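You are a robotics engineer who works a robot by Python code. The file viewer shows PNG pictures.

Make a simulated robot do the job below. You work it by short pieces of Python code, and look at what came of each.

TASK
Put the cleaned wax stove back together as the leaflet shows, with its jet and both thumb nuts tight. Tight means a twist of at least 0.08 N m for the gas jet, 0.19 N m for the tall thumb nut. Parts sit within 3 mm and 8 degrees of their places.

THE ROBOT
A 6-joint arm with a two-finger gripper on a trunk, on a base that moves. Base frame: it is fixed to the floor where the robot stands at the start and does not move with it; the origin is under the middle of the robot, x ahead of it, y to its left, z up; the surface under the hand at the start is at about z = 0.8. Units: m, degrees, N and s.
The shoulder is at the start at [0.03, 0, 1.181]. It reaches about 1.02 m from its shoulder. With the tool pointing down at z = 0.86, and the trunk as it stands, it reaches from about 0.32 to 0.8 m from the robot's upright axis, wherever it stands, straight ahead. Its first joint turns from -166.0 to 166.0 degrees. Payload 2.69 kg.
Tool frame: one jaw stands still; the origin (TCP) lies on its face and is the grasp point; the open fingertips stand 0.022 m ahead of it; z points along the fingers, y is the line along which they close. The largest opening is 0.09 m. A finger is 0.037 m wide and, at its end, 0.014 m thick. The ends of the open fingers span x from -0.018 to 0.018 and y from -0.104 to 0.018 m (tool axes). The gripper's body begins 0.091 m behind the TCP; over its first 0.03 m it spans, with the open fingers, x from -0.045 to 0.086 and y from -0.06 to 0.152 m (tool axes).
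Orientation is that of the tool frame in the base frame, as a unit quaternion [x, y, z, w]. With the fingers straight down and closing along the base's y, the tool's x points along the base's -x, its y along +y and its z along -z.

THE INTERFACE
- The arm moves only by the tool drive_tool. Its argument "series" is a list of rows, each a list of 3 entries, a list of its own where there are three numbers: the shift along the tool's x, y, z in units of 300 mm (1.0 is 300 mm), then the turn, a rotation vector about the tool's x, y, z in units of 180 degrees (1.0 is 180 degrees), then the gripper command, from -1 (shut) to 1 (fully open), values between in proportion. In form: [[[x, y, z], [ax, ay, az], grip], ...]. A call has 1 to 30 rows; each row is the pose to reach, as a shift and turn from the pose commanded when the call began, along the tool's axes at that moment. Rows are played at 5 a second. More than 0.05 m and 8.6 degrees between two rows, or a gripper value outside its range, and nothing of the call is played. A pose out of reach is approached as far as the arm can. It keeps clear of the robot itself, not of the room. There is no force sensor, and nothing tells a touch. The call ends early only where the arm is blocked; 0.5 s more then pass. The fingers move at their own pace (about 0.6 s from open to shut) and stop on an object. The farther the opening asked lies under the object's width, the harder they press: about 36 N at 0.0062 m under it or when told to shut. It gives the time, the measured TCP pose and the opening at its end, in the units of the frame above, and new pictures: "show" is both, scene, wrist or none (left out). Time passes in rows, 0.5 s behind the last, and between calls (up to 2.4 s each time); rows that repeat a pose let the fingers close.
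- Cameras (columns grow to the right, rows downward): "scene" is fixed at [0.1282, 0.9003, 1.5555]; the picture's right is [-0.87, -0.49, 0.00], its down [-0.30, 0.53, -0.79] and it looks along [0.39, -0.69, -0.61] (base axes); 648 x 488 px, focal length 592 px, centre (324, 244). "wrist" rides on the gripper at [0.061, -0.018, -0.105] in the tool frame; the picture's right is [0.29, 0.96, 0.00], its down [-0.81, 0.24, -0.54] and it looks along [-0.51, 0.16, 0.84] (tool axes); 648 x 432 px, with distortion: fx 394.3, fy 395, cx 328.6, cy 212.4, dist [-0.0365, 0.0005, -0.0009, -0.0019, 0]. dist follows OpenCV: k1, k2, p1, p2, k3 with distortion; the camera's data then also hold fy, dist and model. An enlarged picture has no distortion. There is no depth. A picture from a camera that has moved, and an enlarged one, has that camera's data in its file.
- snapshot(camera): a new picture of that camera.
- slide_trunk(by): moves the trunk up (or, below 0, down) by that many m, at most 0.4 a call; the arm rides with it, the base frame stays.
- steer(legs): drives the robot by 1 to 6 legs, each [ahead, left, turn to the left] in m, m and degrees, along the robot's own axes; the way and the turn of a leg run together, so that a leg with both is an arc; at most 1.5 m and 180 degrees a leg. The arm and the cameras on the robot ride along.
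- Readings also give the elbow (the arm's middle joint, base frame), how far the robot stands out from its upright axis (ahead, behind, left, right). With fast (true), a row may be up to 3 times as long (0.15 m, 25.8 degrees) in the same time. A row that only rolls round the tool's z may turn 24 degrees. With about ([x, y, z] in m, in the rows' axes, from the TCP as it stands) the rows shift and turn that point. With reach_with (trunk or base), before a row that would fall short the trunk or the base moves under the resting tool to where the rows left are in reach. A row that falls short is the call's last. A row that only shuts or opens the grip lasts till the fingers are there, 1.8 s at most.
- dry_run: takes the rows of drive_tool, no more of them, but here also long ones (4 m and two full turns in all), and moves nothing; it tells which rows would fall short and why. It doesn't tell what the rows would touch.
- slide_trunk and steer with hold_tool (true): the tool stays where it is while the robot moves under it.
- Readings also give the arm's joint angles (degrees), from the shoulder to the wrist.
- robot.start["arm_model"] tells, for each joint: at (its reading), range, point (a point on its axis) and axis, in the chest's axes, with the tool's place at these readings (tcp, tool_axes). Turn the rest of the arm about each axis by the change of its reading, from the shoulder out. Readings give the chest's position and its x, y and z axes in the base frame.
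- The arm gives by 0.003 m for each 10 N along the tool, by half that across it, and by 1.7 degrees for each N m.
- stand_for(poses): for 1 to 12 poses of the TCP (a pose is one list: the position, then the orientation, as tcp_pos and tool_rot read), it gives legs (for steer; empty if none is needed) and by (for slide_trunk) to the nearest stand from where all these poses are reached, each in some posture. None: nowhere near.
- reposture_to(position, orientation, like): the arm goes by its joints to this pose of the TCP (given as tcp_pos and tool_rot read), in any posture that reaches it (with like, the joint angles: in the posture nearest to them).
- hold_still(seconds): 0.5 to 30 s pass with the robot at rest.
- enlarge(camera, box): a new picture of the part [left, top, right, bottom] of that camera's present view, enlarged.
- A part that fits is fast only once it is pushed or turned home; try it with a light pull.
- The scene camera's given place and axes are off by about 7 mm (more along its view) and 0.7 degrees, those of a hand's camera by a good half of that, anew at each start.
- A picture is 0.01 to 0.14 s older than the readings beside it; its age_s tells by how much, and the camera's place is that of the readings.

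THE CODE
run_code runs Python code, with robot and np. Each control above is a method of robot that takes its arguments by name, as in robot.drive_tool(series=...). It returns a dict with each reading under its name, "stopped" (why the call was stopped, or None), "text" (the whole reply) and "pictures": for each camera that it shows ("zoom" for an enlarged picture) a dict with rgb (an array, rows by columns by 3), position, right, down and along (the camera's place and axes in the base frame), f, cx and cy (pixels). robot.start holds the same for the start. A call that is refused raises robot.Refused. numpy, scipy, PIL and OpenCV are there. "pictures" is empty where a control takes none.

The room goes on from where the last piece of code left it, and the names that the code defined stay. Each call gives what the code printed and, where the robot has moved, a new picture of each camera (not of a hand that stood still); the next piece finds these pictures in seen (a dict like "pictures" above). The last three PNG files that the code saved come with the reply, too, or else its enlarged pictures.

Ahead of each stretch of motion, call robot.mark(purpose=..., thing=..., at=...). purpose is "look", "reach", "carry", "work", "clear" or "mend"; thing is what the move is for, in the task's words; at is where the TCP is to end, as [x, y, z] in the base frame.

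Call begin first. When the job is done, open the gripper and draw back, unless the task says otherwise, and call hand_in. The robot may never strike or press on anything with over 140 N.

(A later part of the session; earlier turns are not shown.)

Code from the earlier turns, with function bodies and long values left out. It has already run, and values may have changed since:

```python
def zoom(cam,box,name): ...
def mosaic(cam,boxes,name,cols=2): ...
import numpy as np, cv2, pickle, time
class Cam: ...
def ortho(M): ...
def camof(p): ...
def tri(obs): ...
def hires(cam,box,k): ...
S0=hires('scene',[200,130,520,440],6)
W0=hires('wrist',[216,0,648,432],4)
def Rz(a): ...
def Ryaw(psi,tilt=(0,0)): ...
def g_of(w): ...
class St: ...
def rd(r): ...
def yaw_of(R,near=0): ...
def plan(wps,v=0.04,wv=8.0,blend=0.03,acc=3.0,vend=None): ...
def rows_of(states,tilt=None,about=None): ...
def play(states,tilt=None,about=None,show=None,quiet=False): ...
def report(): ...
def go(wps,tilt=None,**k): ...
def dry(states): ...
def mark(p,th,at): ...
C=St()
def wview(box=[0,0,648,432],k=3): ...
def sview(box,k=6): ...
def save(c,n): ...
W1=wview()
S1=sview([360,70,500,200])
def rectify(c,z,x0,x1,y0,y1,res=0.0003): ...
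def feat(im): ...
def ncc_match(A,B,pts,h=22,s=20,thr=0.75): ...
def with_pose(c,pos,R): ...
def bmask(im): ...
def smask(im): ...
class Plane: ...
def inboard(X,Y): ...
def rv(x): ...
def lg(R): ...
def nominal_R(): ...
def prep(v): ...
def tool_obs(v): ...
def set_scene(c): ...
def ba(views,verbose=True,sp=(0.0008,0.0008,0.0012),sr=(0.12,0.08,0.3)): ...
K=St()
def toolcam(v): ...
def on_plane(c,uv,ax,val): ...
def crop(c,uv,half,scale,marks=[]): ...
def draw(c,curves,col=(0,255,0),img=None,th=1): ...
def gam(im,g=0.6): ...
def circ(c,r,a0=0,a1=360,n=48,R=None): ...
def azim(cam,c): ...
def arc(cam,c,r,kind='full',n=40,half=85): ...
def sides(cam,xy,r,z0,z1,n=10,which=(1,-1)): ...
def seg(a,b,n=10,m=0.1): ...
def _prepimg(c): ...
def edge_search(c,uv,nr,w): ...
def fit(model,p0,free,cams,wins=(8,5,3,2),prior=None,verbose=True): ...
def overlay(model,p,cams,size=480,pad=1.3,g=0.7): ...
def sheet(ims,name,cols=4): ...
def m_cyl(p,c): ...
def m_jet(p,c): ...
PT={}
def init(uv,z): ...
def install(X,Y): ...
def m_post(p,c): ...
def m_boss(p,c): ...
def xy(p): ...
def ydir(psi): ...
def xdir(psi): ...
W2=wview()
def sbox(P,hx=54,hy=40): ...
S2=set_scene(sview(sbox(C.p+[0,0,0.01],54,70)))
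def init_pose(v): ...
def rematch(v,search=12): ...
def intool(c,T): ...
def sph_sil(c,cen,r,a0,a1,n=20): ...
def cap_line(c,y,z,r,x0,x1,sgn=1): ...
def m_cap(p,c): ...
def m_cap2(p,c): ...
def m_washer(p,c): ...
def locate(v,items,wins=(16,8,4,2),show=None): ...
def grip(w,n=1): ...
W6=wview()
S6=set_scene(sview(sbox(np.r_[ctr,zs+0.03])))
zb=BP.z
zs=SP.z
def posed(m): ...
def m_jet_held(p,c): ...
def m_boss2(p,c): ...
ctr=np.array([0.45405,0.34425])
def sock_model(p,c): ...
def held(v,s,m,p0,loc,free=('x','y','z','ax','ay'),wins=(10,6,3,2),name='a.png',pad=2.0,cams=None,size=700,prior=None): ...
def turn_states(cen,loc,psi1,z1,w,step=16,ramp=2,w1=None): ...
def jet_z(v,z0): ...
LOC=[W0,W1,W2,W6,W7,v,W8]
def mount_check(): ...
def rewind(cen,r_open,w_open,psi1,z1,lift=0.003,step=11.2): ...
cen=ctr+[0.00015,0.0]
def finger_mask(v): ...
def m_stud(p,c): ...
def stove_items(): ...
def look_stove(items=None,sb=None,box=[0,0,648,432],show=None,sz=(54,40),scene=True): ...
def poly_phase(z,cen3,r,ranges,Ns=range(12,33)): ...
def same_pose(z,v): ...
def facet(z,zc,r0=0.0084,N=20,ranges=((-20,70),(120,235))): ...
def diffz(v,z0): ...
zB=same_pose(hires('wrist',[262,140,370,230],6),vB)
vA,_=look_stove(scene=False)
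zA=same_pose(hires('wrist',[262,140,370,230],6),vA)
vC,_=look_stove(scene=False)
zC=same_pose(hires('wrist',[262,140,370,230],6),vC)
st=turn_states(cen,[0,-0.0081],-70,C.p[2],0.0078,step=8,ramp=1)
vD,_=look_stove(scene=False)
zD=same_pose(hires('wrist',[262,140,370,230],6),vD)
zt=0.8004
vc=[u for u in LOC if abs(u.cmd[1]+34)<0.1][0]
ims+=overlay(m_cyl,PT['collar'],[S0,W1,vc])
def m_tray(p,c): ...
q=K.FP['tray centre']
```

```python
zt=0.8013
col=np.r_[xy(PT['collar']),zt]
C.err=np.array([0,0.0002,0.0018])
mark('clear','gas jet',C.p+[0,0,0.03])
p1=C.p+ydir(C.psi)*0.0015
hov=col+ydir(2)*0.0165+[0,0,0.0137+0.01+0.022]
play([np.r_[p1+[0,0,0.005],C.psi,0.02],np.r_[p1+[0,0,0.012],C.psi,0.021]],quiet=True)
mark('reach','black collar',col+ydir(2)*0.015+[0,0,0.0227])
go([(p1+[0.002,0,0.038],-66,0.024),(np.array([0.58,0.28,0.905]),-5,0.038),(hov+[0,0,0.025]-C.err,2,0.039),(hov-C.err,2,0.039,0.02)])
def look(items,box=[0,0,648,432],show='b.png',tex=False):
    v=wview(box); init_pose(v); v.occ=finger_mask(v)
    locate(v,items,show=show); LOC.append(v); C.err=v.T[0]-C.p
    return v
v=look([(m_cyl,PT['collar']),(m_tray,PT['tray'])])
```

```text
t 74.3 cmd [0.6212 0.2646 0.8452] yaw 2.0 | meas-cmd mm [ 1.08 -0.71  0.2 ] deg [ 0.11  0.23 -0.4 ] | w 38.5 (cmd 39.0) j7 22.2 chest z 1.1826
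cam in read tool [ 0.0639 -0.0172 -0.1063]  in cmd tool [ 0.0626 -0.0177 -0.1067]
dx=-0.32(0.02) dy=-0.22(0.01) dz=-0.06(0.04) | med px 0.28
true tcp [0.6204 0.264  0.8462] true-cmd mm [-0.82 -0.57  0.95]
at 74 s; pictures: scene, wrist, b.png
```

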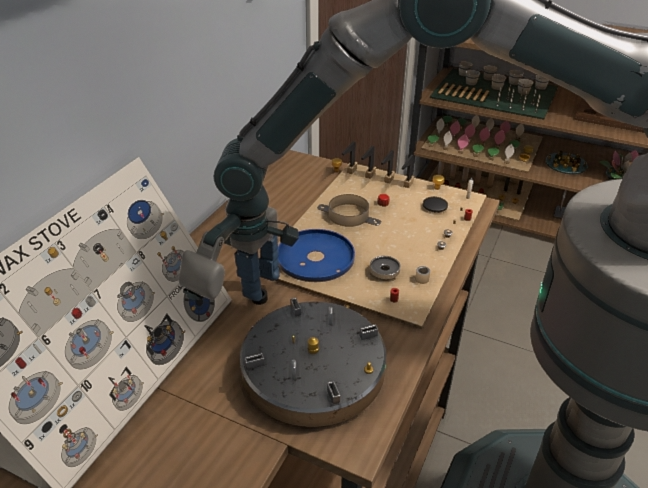

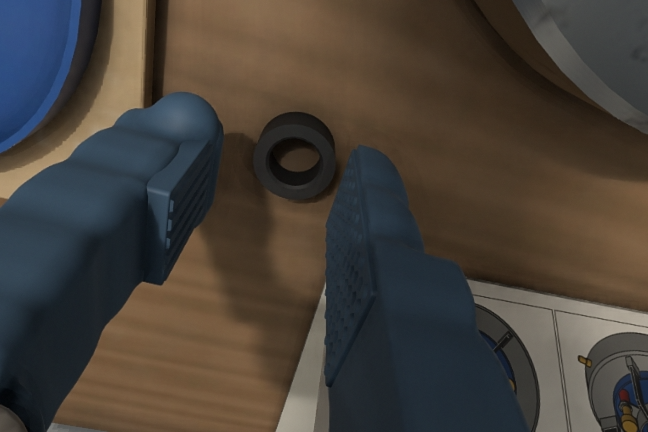

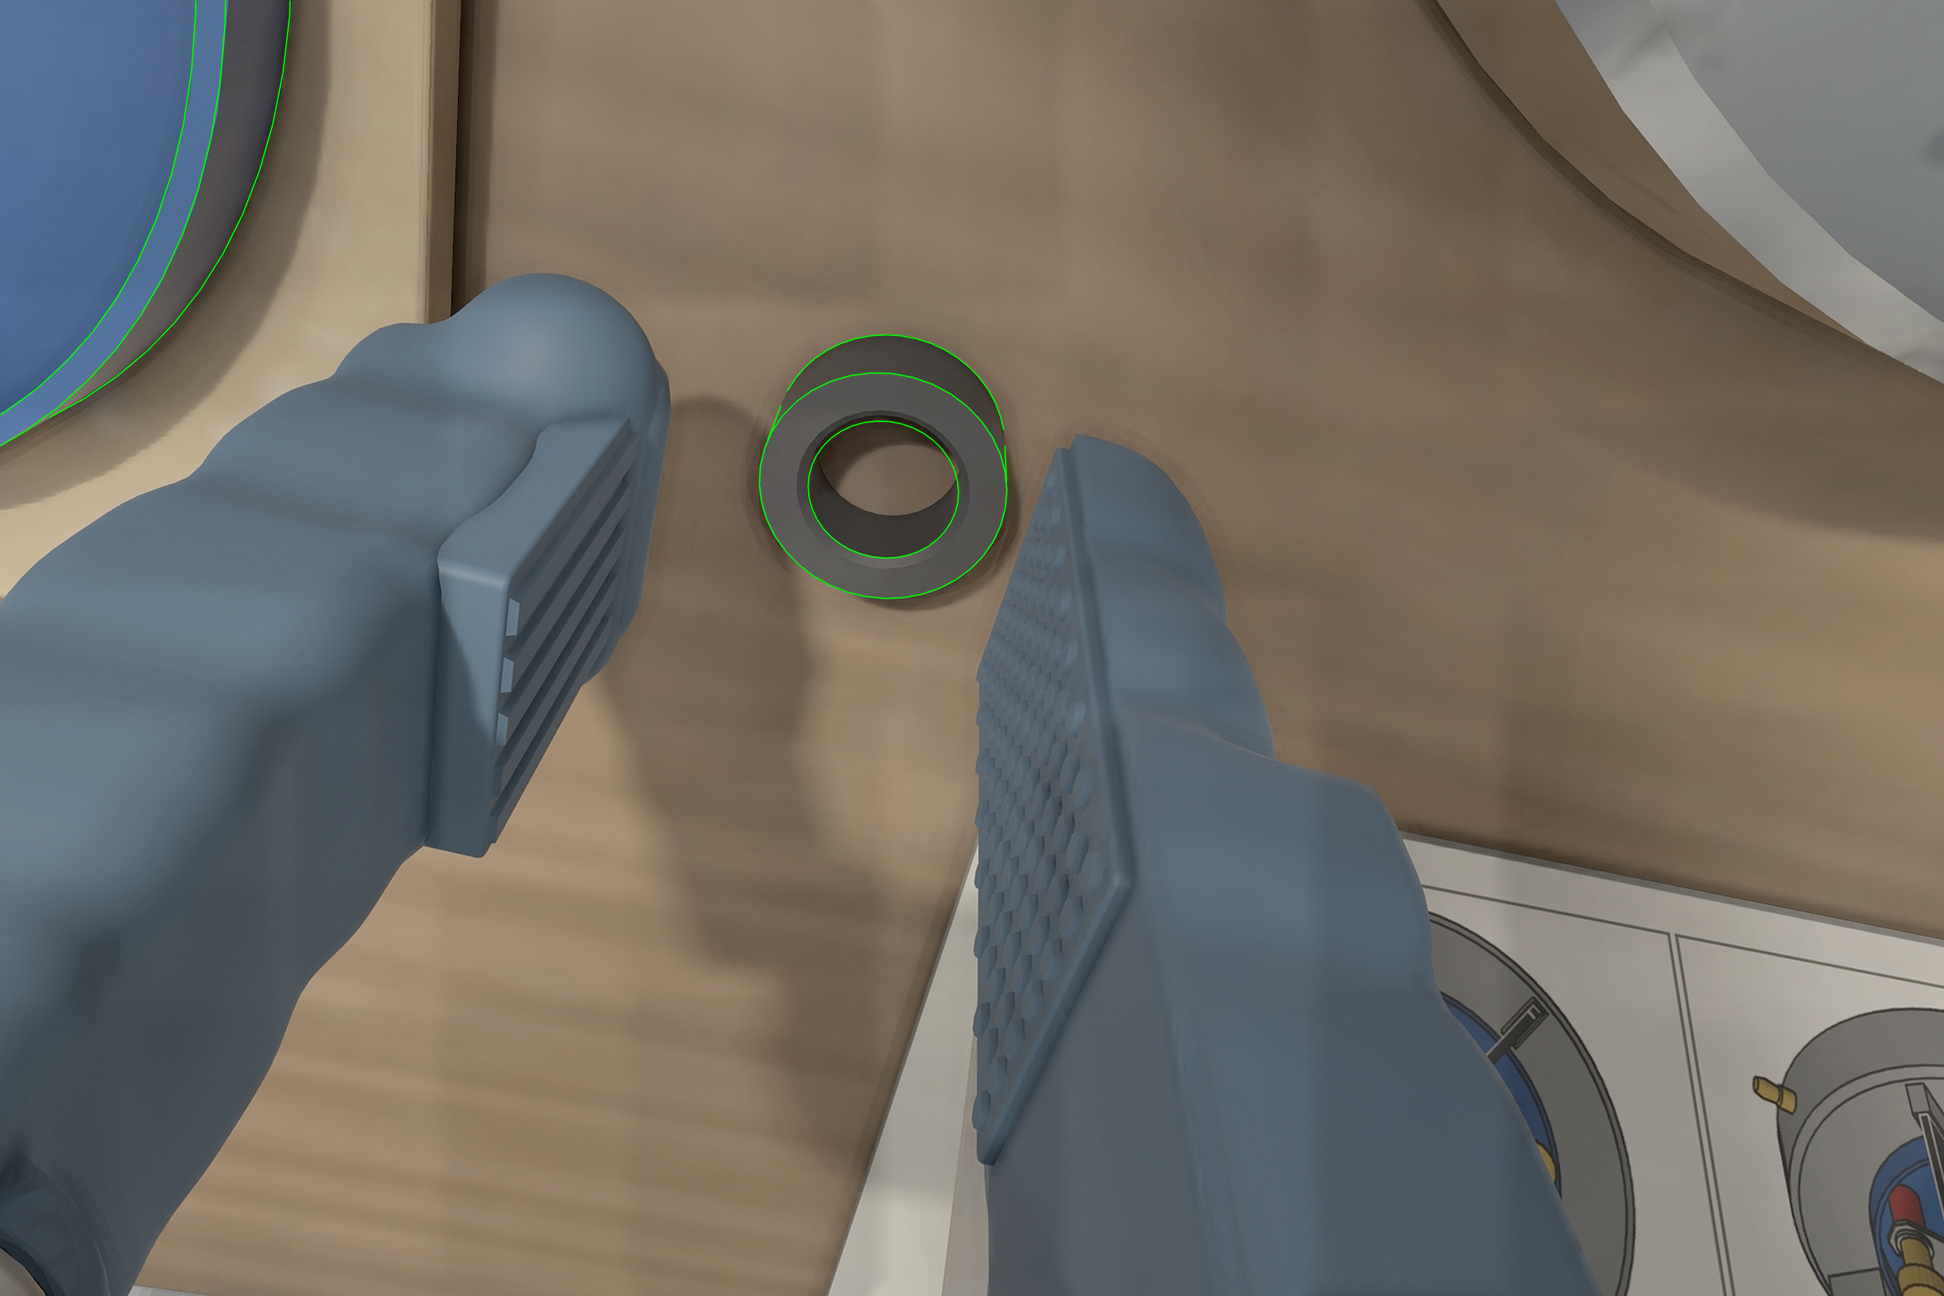

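```python
tg=col+ydir(2)*0.0153+[0,0,0.0227]
go([(tg-C.err,2,0.038,0.01)],acc=2); grip(0.026)
print('opening',C.m['w'])
C.err=np.array([0,0.0002,0.0018])
hov=np.r_[ctr,0]+ydir(3)*0.0146+[0,0,zs+0.026+0.012+0.0227]
mark('carry','black collar',np.r_[hov[:2],zs+0.0227])
assert C.m['w']>0.027
go([(C.p+[0,0,0.02],2,0.026,0.015),(np.array([0.615,0.268,0.905]),2,0.026),(np.array([0.50,0.345,0.922]),3,0.026),(hov-C.err,3,0.026,0.025)])
def m_jet_on(p,c): return [arc(c,(p['x'],p['y'],zs),0.00884,'front',half=70)]
v,s=look_stove(show='b.png'); C.err=v.T[0]-C.p
def m_ring_held(p,c):
    return [arc(c,(0,0,p['h']),p['r'],'front',half=50),arc(c,(0,0,p['h']),p['r'],'back',half=50),arc(c,(0,0,0),p['r'],'front',half=50),arc(c,(0,0,p['h']),p['rc'])]
PT['collar']['rc']=0.0105
q,l=held(v,s,m_ring_held,PT['collar'],[0,-0.0146,0.0227],cams=[v],prior={'ax':(0,2),'ay':(0,2)})
```

```text
t 75.5 cmd [0.6221 0.2642 0.823 ] yaw 2.0 | meas-cmd mm [-0.58 -0.28 -0.15] deg [-0.    0.23  0.18] | w 38.5 (cmd 38.0) j7 21.7 chest z 1.1826
t 76.5 cmd [0.6221 0.2642 0.823 ] yaw 2.0 | meas-cmd mm [0.42 0.42 2.35] deg [0.11 0.12 0.29] | w 28.5 (cmd 26.0) j7 21.8 chest z 1.1826
opening 0.0285
t 79.2 cmd [0.4533 0.3586 0.9053] yaw 3.0 | meas-cmd mm [-1.09 -0.53  0.56] deg [-0.12  0.11  0.09] | w 28.5 (cmd 26.0) j7 37.1 chest z 1.1795
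cam in read tool [ 0.061  -0.018  -0.1057]  in cmd tool [ 0.0618 -0.0183 -0.1065]
dx=-0.01(0.01) dy=0.74(0.01) dz=0.69(0.03) | med px 0.27
true tcp [0.4523 0.359  0.9071] true-cmd mm [-1.    0.37  1.76]
x=452.70(0.05) y=344.48(0.04) z=884.76(0.09) ax=-0.27(0.17) ay=0.63(0.12) | med px 0.18
in tool [  0.34 -14.49  22.36] tilt [0.2 0.6]
at 79 s; pictures: scene, wrist, b.png, a.png
```

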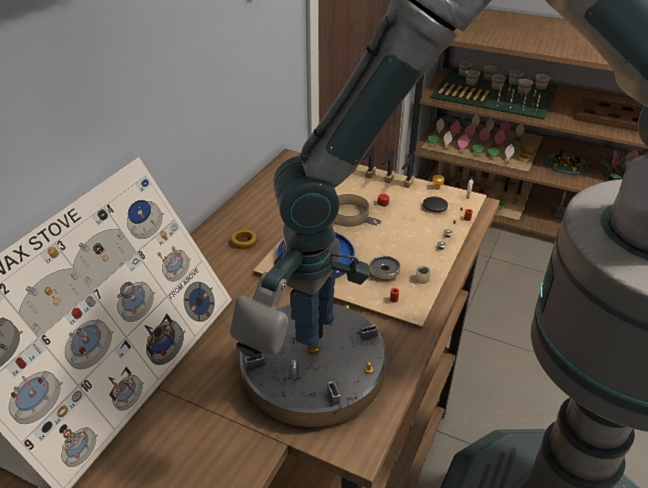

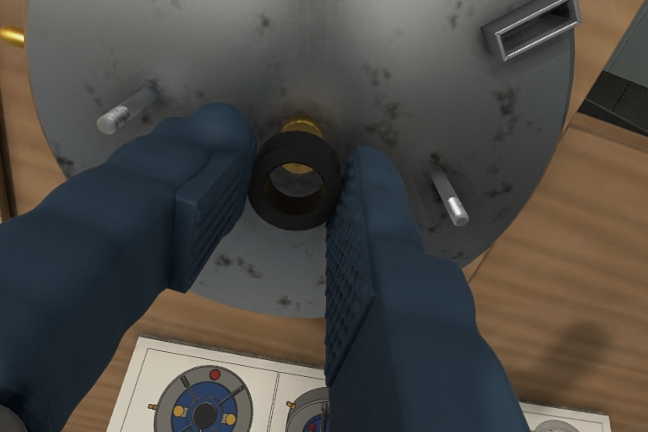

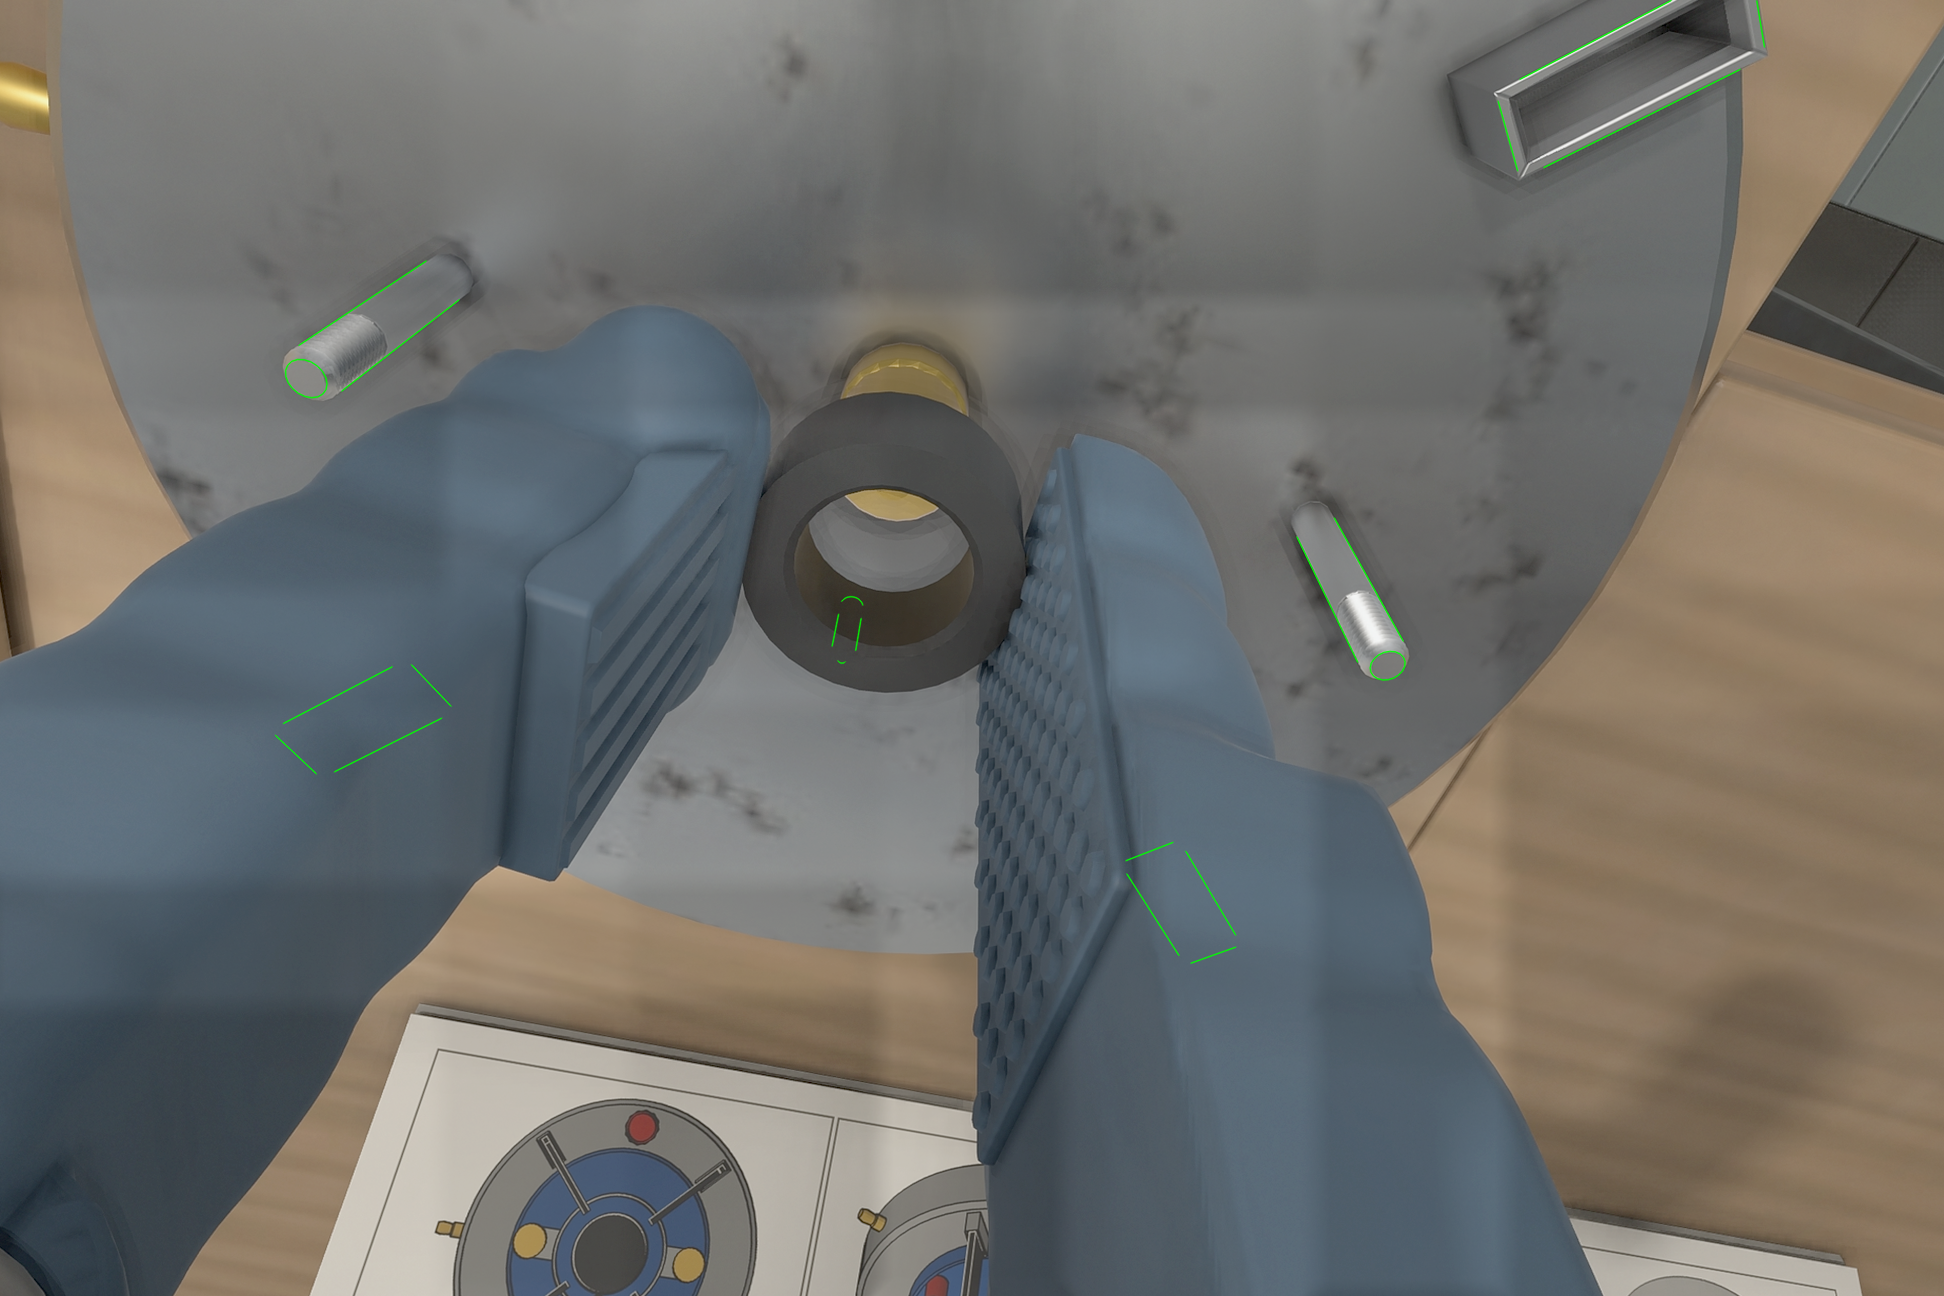

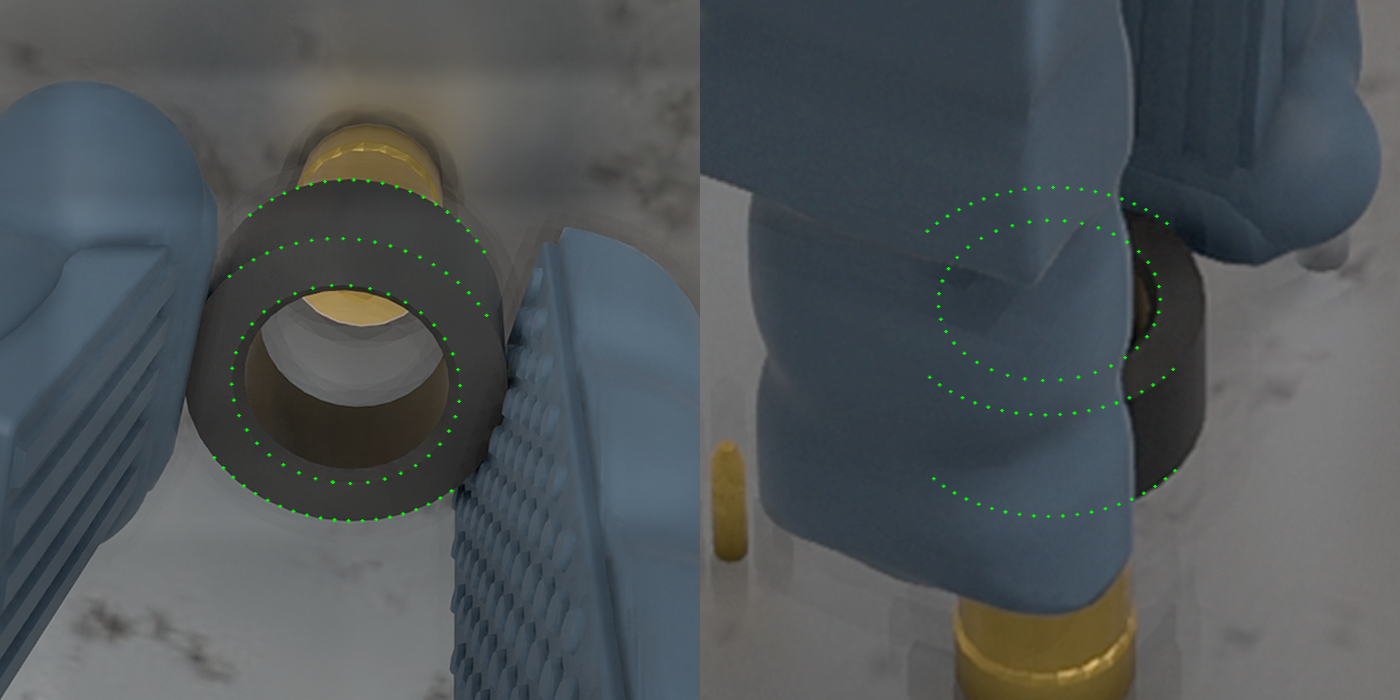

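```python
d=np.r_[ctr-xy(q),0]; dz=zs-q['z']
go([(C.p+d+[0,0,-0.011],3,0.026,0.01),(C.p+d+[0,0,dz-0.001],3,0.026,0.006)],acc=2)
v,s=look_stove()
q,l=held(v,s,m_ring_held,PT['collar'],l,cams=[v],prior={'ax':(0,2),'ay':(0,2)})
```

```text
t 80.9 cmd [0.4546 0.3584 0.866 ] yaw 3.0 | meas-cmd mm [-0.54 -0.9   2.99] deg [-0.12  0.23 -0.02] | w 28.5 (cmd 26.0) j7 37.1 chest z 1.1795
cam in read tool [ 0.0623 -0.0178 -0.1049]  in cmd tool [ 0.0625 -0.0185 -0.1082]
dx=0.41(0.01) dy=1.33(0.01) dz=1.23(0.02) | med px 0.51
true tcp [0.4541 0.3591 0.8697] true-cmd mm [-0.59  0.7   3.68]
x=454.07(0.06) y=344.43(0.04) z=847.65(0.09) ax=-0.89(0.18) ay=1.78(0.11) | med px 0.26
in tool [  0.73 -14.59  22.09] tilt [0.8 1.8]
at 81 s; pictures: scene, wrist, a.png
```

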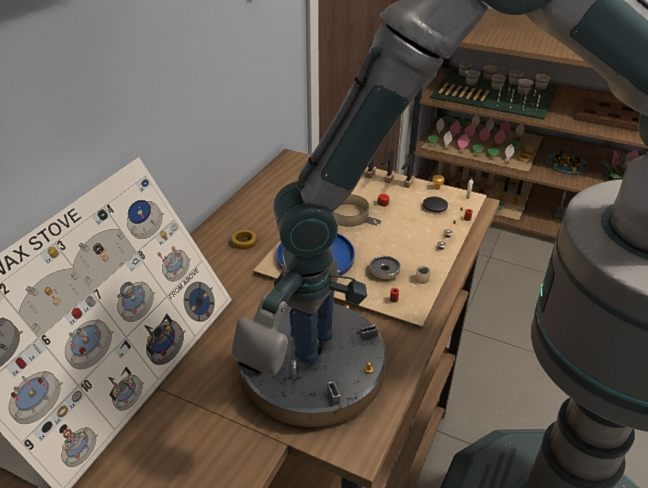

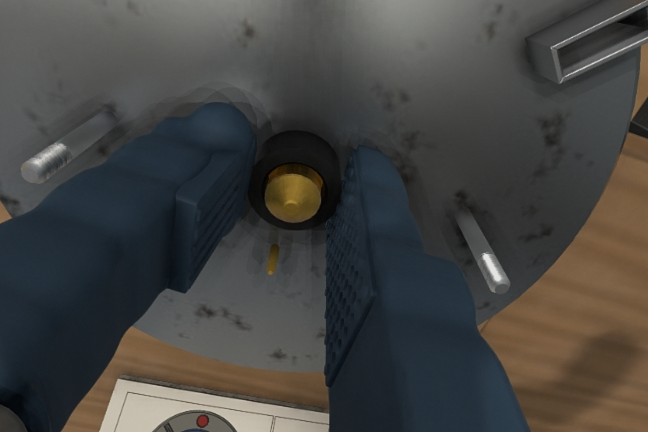

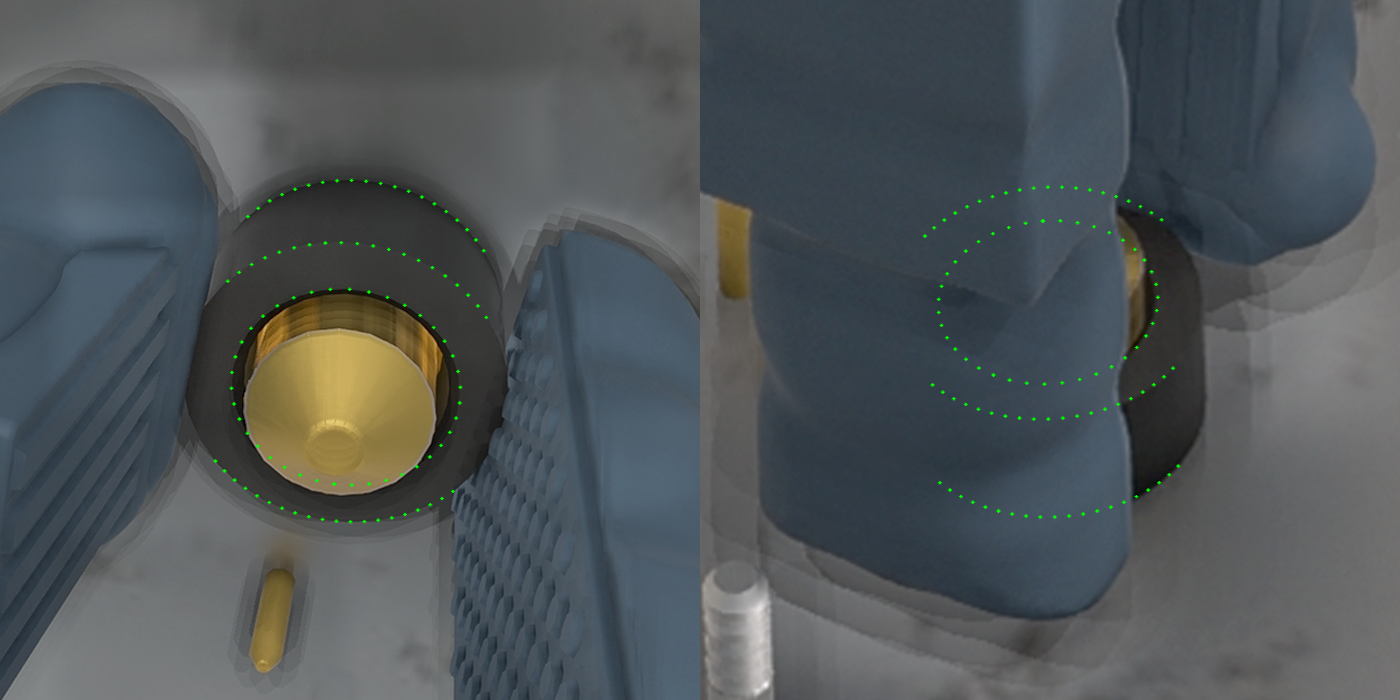

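```python
mark('work','black collar',C.p+[0,0,0.001])
go([(C.p+[0,0,-0.003],3,0.026,0.002)],acc=1)
v,s=look_stove()
q,l=held(v,s,m_ring_held,PT['collar'],l,cams=[v],prior={'ax':(0,2),'ay':(0,2)})
```

```text
t 81.7 cmd [0.4546 0.3584 0.863 ] yaw 3.0 | meas-cmd mm [-0.74 -0.8   5.49] deg [-0.12  0.11 -0.02] | w 28.5 (cmd 26.0) j7 37.2 chest z 1.1805
cam in read tool [ 0.0621 -0.0178 -0.105 ]  in cmd tool [ 0.0627 -0.0183 -0.1107]
dx=0.41(0.01) dy=1.35(0.01) dz=-1.27(0.03) | med px 0.30
true tcp [0.454  0.3592 0.8659] true-cmd mm [-0.69  0.79  2.87]
x=454.19(0.05) y=344.47(0.04) z=843.98(0.09) ax=-0.70(0.17) ay=0.57(0.11) | med px 0.23
in tool [  0.52 -14.64  21.95] tilt [0.7 0.6]
at 82 s; pictures: scene, wrist, a.png
```

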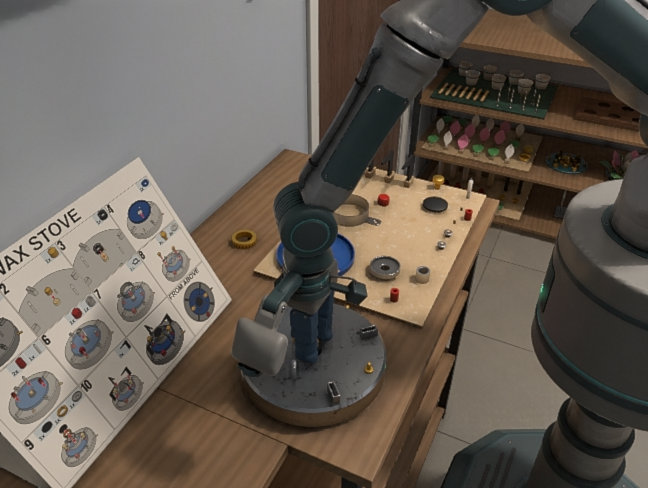

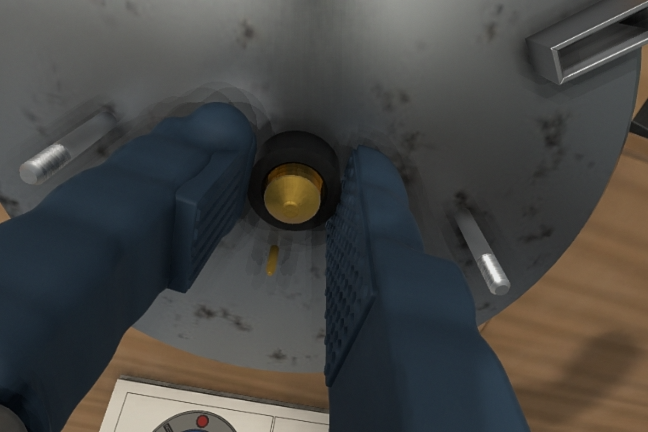

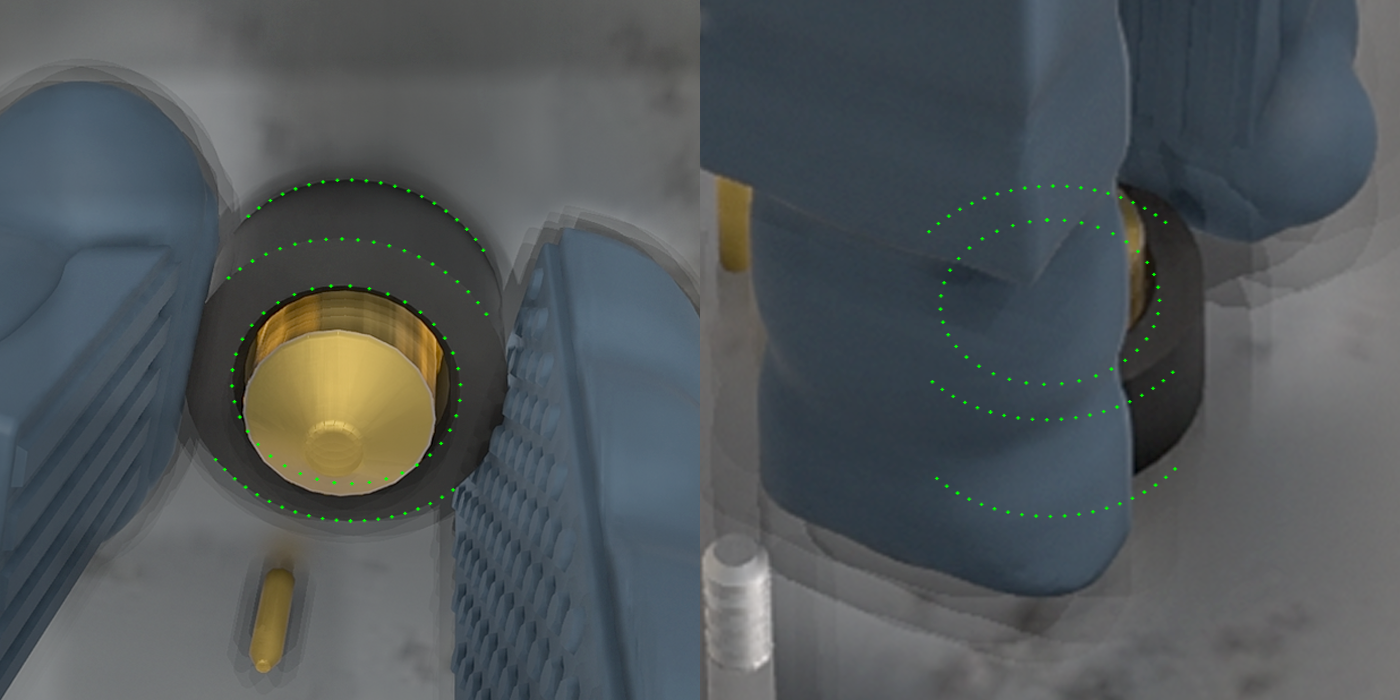

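```python
def init_pose(v):
    prep(v); ob=tool_obs(v)
    p=(ob[0][0]+ob[1][0])/2+[0.0002,0,0]; c=ob[2][0]+C.err0
    if np.linalg.norm(p-c)<0.0018: p=(2*p+c)/3
    R=ob[1][1]; v.T=(p,R); v.pos=p+R@K.mp; v.R=R@K.mR
C.err0=np.array([-0.0005,0.0001,0.0015])
set_scene(S2); set_scene(S1); set_scene(S6)
def m_big(p,c):
    if c.kind=='wrist': return [sph_sil(c,np.array([p['l'],p['y'],p['z']]),p['r'],-130,-15)]
    return [sph_sil(c,np.array([-p['l'],p['y'],p['z']]),p['r'],75,140)]
ims=[]
for w,a,b,p0 in((24.6,W2,S2,dict(l=0.0095,y=-0.0355,z=0.007,r=0.0105)),(13.6,W6,S6,dict(l=0.0095,y=-0.024,z=0.0045,r=0.0105))):
    cams=[intool(a,a.T),intool(b,a.T)]
    cp=fit(m_big,p0,['l','y','z','r'],cams,wins=(20,12,6,3)); ims+=overlay(m_big,cp,cams,size=480,pad=2.5)
sheet(ims,'a.png')
tc=toolcam(W2)
lo={44.6:(562,399),38.5:(630,418),28.5:(727,451),24.6:(762,463),15.1:(848,497),13.6:(866,505),12.5:(880,512)}
up={44.6:(452,567),38.5:(508,582),28.5:(590,607),24.6:(618,620),13.6:(708,659),12.5:(718,667)}
for x in(0.013,0.015):
    for w in lo: print(x,w,on_plane(tc,lo[w],0,x)[1:]*1000,on_plane(tc,up[w],0,x)[1:]*1000 if w in up else '')
print('bolt',[on_plane(intool(S2,W2.T),(197.5,233.5),0,x)*1000 for x in(-0.018,-0.022)],tri([(intool(S2,W2.T),(197.5,233.5)),(intool(S1,W1.T),(297,283))]))
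```

```text
l=13.03(0.11) y=-35.90(0.03) z=6.12(0.11) r=9.41(0.09) | med px 0.22
l=12.32(0.12) y=-24.95(0.03) z=5.15(0.13) r=9.60(0.09) | med px 0.25
0.013 44.6 [-47.2933   3.3079] [-45.7077 -27.4024]
0.013 38.5 [-41.0862   3.1077] [-41.8453 -27.589 ]
0.013 28.5 [-31.851    1.6045] [-36.0134 -28.2327]
0.013 24.6 [-28.5097   1.0423] [-33.8724 -28.9881]
0.013 15.1 [-20.2011  -1.2419] 
0.013 13.6 [-18.4598  -1.8906] [-27.1613 -31.0571]
0.013 12.5 [-17.1003  -2.5447] [-26.3427 -31.7057]
0.015 44.6 [-46.2364  -0.9186] [-44.7161 -30.3641]
0.015 38.5 [-40.2849  -1.1106] [-41.0128 -30.543 ]
0.015 28.5 [-31.4301  -2.5518] [-35.4211 -31.1602]
0.015 24.6 [-28.2264  -3.0909] [-33.3682 -31.8845]
0.015 15.1 [-20.26   -5.281] 
0.015 13.6 [-18.5904  -5.903 ] [-26.9335 -33.8683]
0.015 12.5 [-17.2869  -6.5302] [-26.1486 -34.4902]
bolt [array([-18.    , -47.5648, -87.0748]), array([-22.    , -47.3884, -89.5589])] (array([-0.0122, -0.0478, -0.0834]), [np.float64(6.361862058522218e-05), np.float64(6.361862058519747e-05)])
at 82 s; pictures: a.png
```

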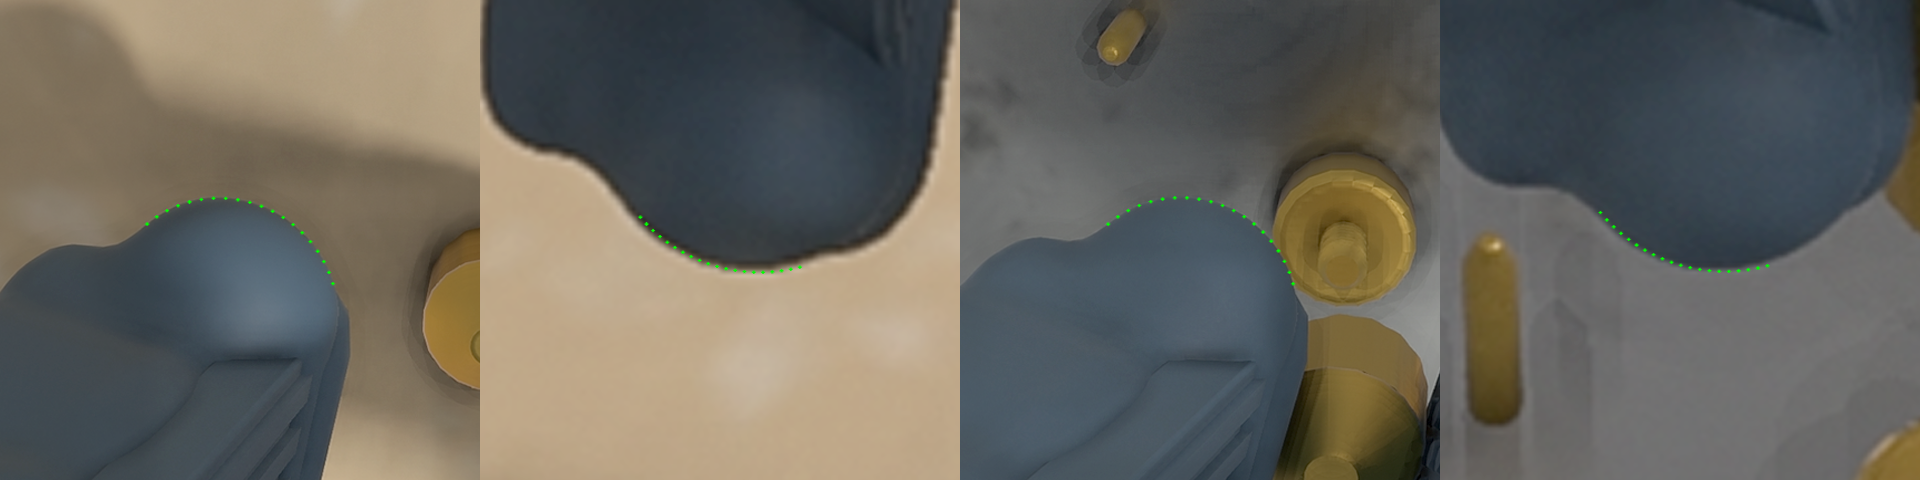

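```python
tr=PT['tray']; tc0=np.r_[xy(tr),zb]
e0,e1=S0.onz((321,846),zb),S0.onz((1329,1177),zb); nb=np.array([-(e0-e1)[1],(e0-e1)[0],0]); nb/=np.linalg.norm(nb)
print('edge normal az',np.degrees(np.arctan2(nb[1],nb[0])),'dist',(e0-tc0)@nb)
psiT=2.95; dist=(e0-tc0)@nb
mark('clear','black collar',C.p+[0,0,0.04])
p1=C.p+ydir(3)*0.001+[0,0,0.004]
play([np.r_[p1,3,0.035],np.r_[p1+[0,0,0.004],3,0.035]],quiet=True)
hov=tc0+nb*(dist+0.0015)+[0,0,0.045]
mark('reach','blue drip tray',tc0+nb*(dist+0.001)+[0,0,0.013])
go([(p1+[0,0,0.05],3,0.035,0.03),(np.array([0.565,0.22,0.915]),psiT,0.024),(hov-[-0.0008,0,0.001],psiT,0.024,0.025)])
def m_edge(p,c): return [seg(e0,e1,60,0.02)]
v=look([(m_tray,tr),(m_edge,{})]); s=set_scene(sview(sbox(np.r_[ctr,zs+0.01])))
cq=fit(m_cyl,dict(PT['collar'],x=ctr[0],y=ctr[1],z=zs),['x','y','z'],[s],prior={'x':(ctr[0],0.0002),'y':(ctr[1],0.0002)})
sheet(overlay(m_cyl,cq,[s],pad=2,size=600),'a.png')
```

```text
edge normal az 92.95836934111053 dist 0.0913435869411952
t 85.4 cmd [0.5821 0.1943 0.8564] yaw 3.0 | meas-cmd mm [-0.86  0.59  3.26] deg [-0.24  0.34  0.26] | w 23.7 (cmd 24.0) j7 16.5 chest z 1.1812
cam in read tool [ 0.0612 -0.0185 -0.1034]  in cmd tool [ 0.0614 -0.0178 -0.1071]
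dx=-1.12(0.03) dy=-0.37(0.01) dz=-0.09(0.06) | med px 0.32
true tcp [0.5803 0.1942 0.8585] true-cmd mm [-1.74 -0.1   2.08]
x=454.28(0.04) y=344.38(0.06) z=846.68(0.09) | med px 0.39
at 85 s; pictures: scene, wrist, b.png, a.png
```

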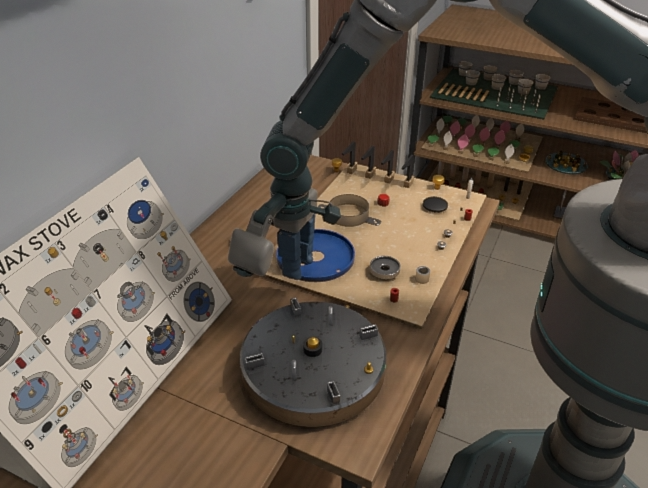

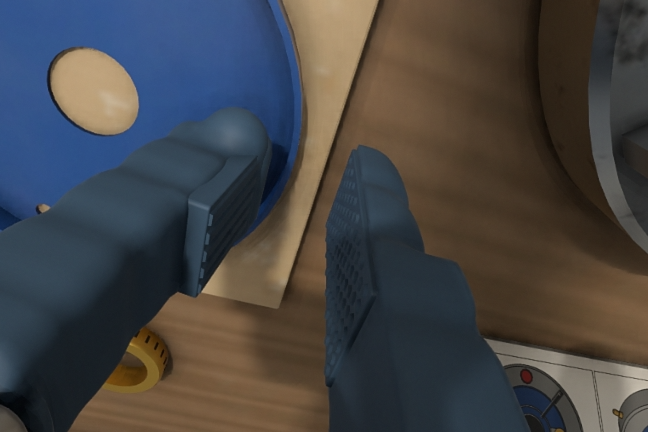

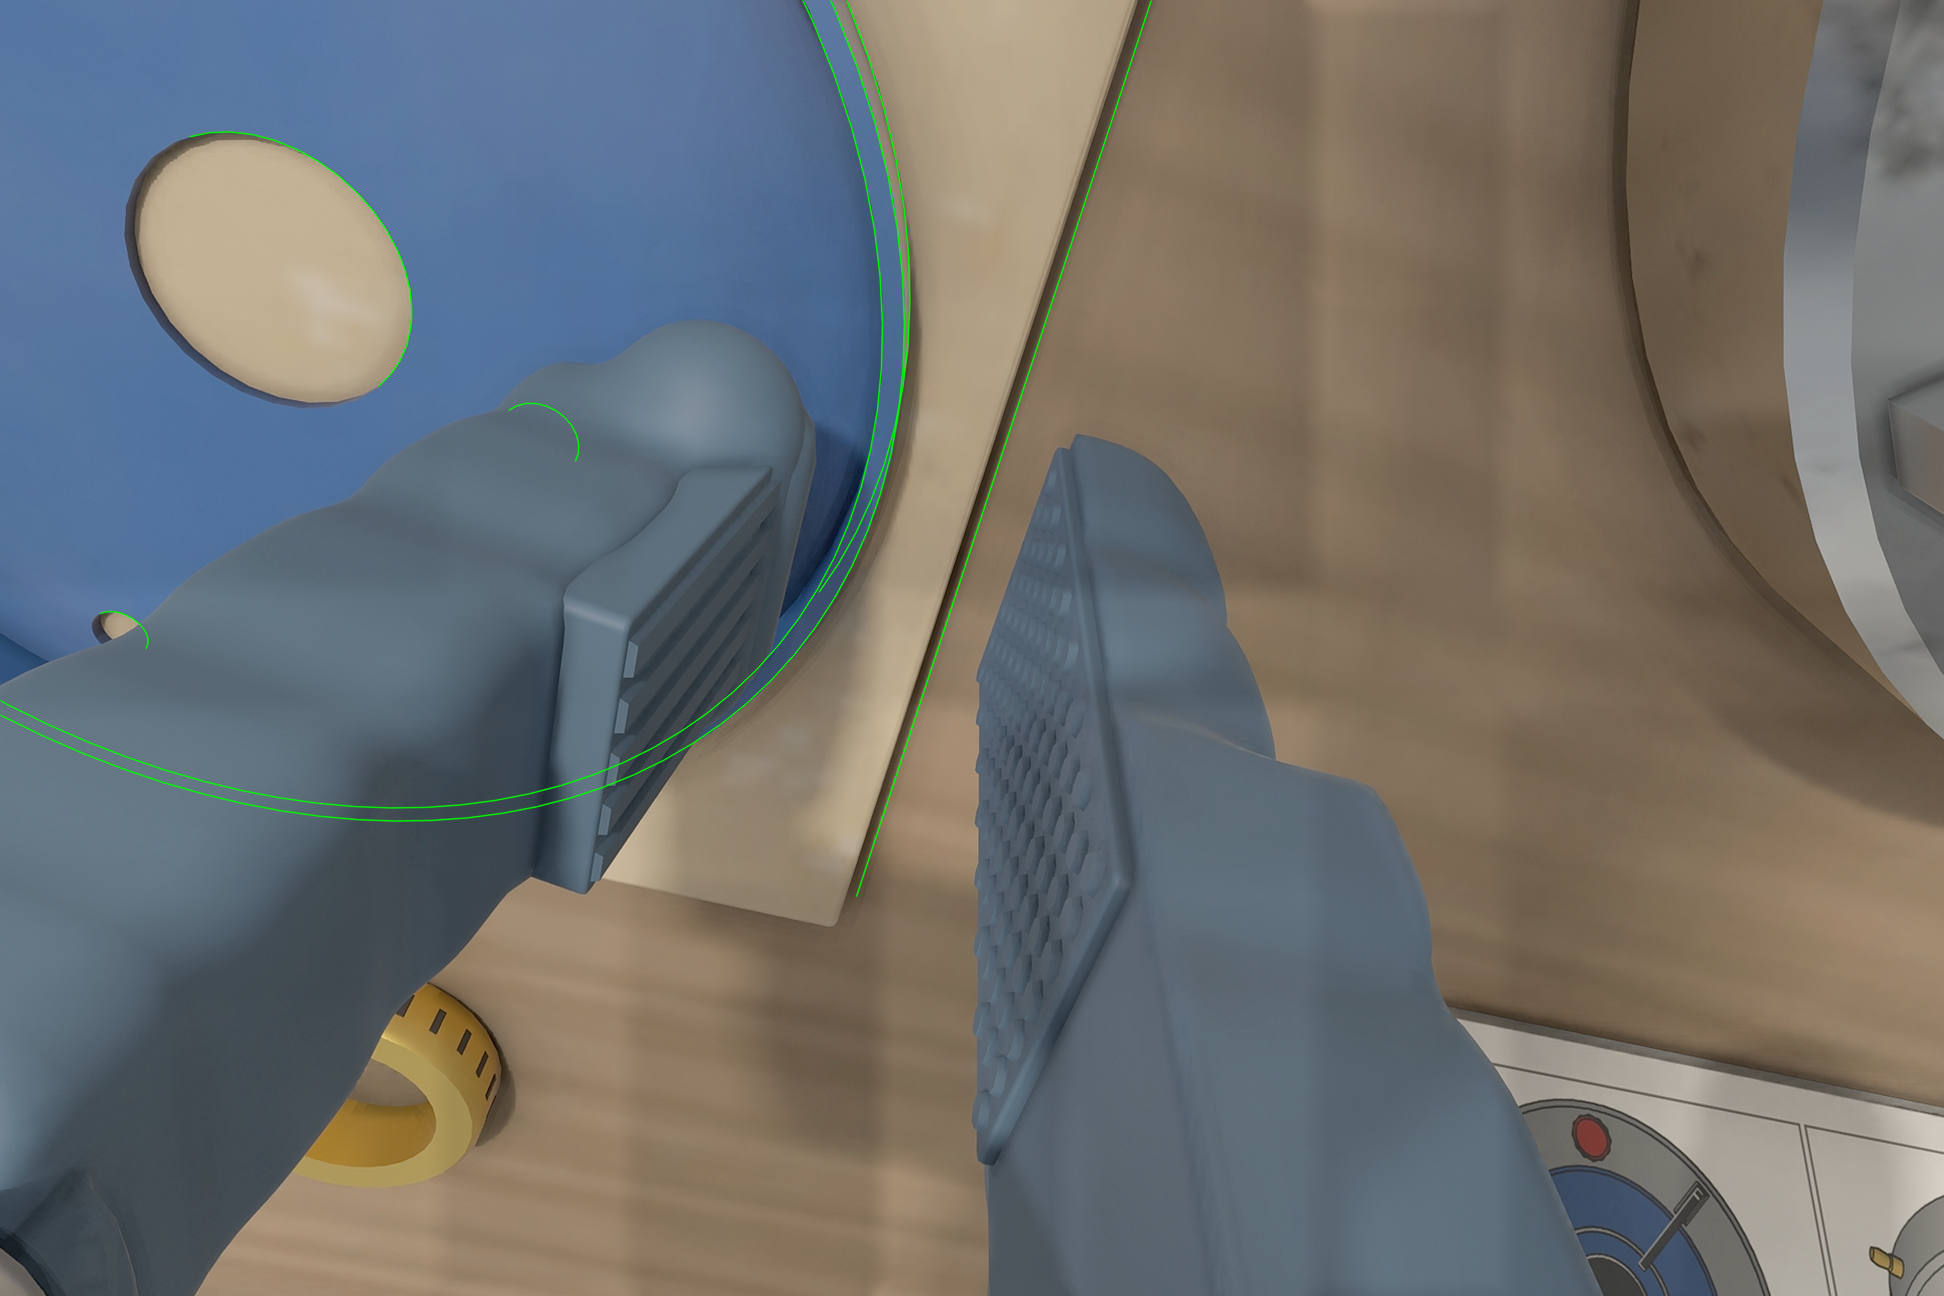

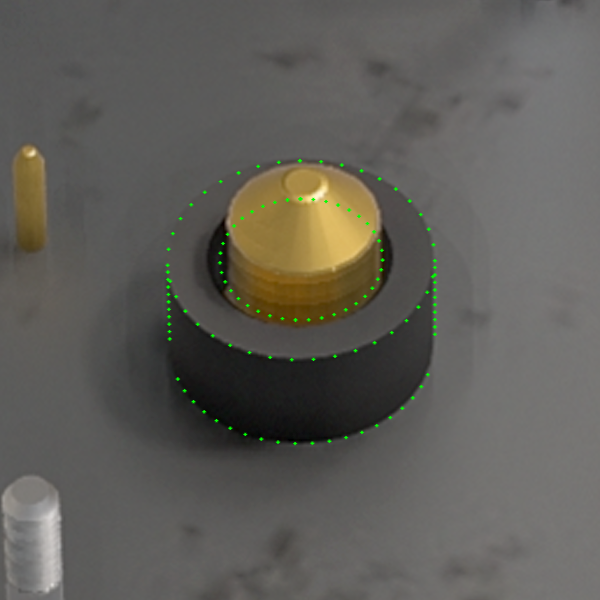

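```python
P0=tc0+nb*(dist+0.0003); C.err=np.array([-0.0014,-0.0001,0.0019])
def at(z): return np.r_[P0[:2],z]-C.err
st=plan([(at(0.8333),psiT,0.024,0.008)],acc=2)
st=np.r_[st,[np.r_[at(z),psiT,w] for w,z in((0.0203,0.8322),(0.017,0.8312),(0.0135,0.8300),(0.010,0.8287),(0.0065,0.8271),(0.0033,0.8257))]]
play(st)
v=wview(); init_pose(v); s=set_scene(sview(sbox(np.r_[P0[:2],0.82])))
save(gam(v.img),'a.png'); save(gam(s.img),'b.png')
```

```text
t 89.4 cmd [0.5827 0.1932 0.8238] yaw 3.0 | meas-cmd mm [-0.22  1.69 10.5 ] deg [-0.34 -0.24  0.26] | w 9.2 (cmd 3.3) j7 17.0 chest z 1.1811
cam in read tool [ 0.0613 -0.0184 -0.1051]  in cmd tool [ 0.0617 -0.0164 -0.1155]
at 89 s; pictures: scene, wrist, a.png, b.png
```

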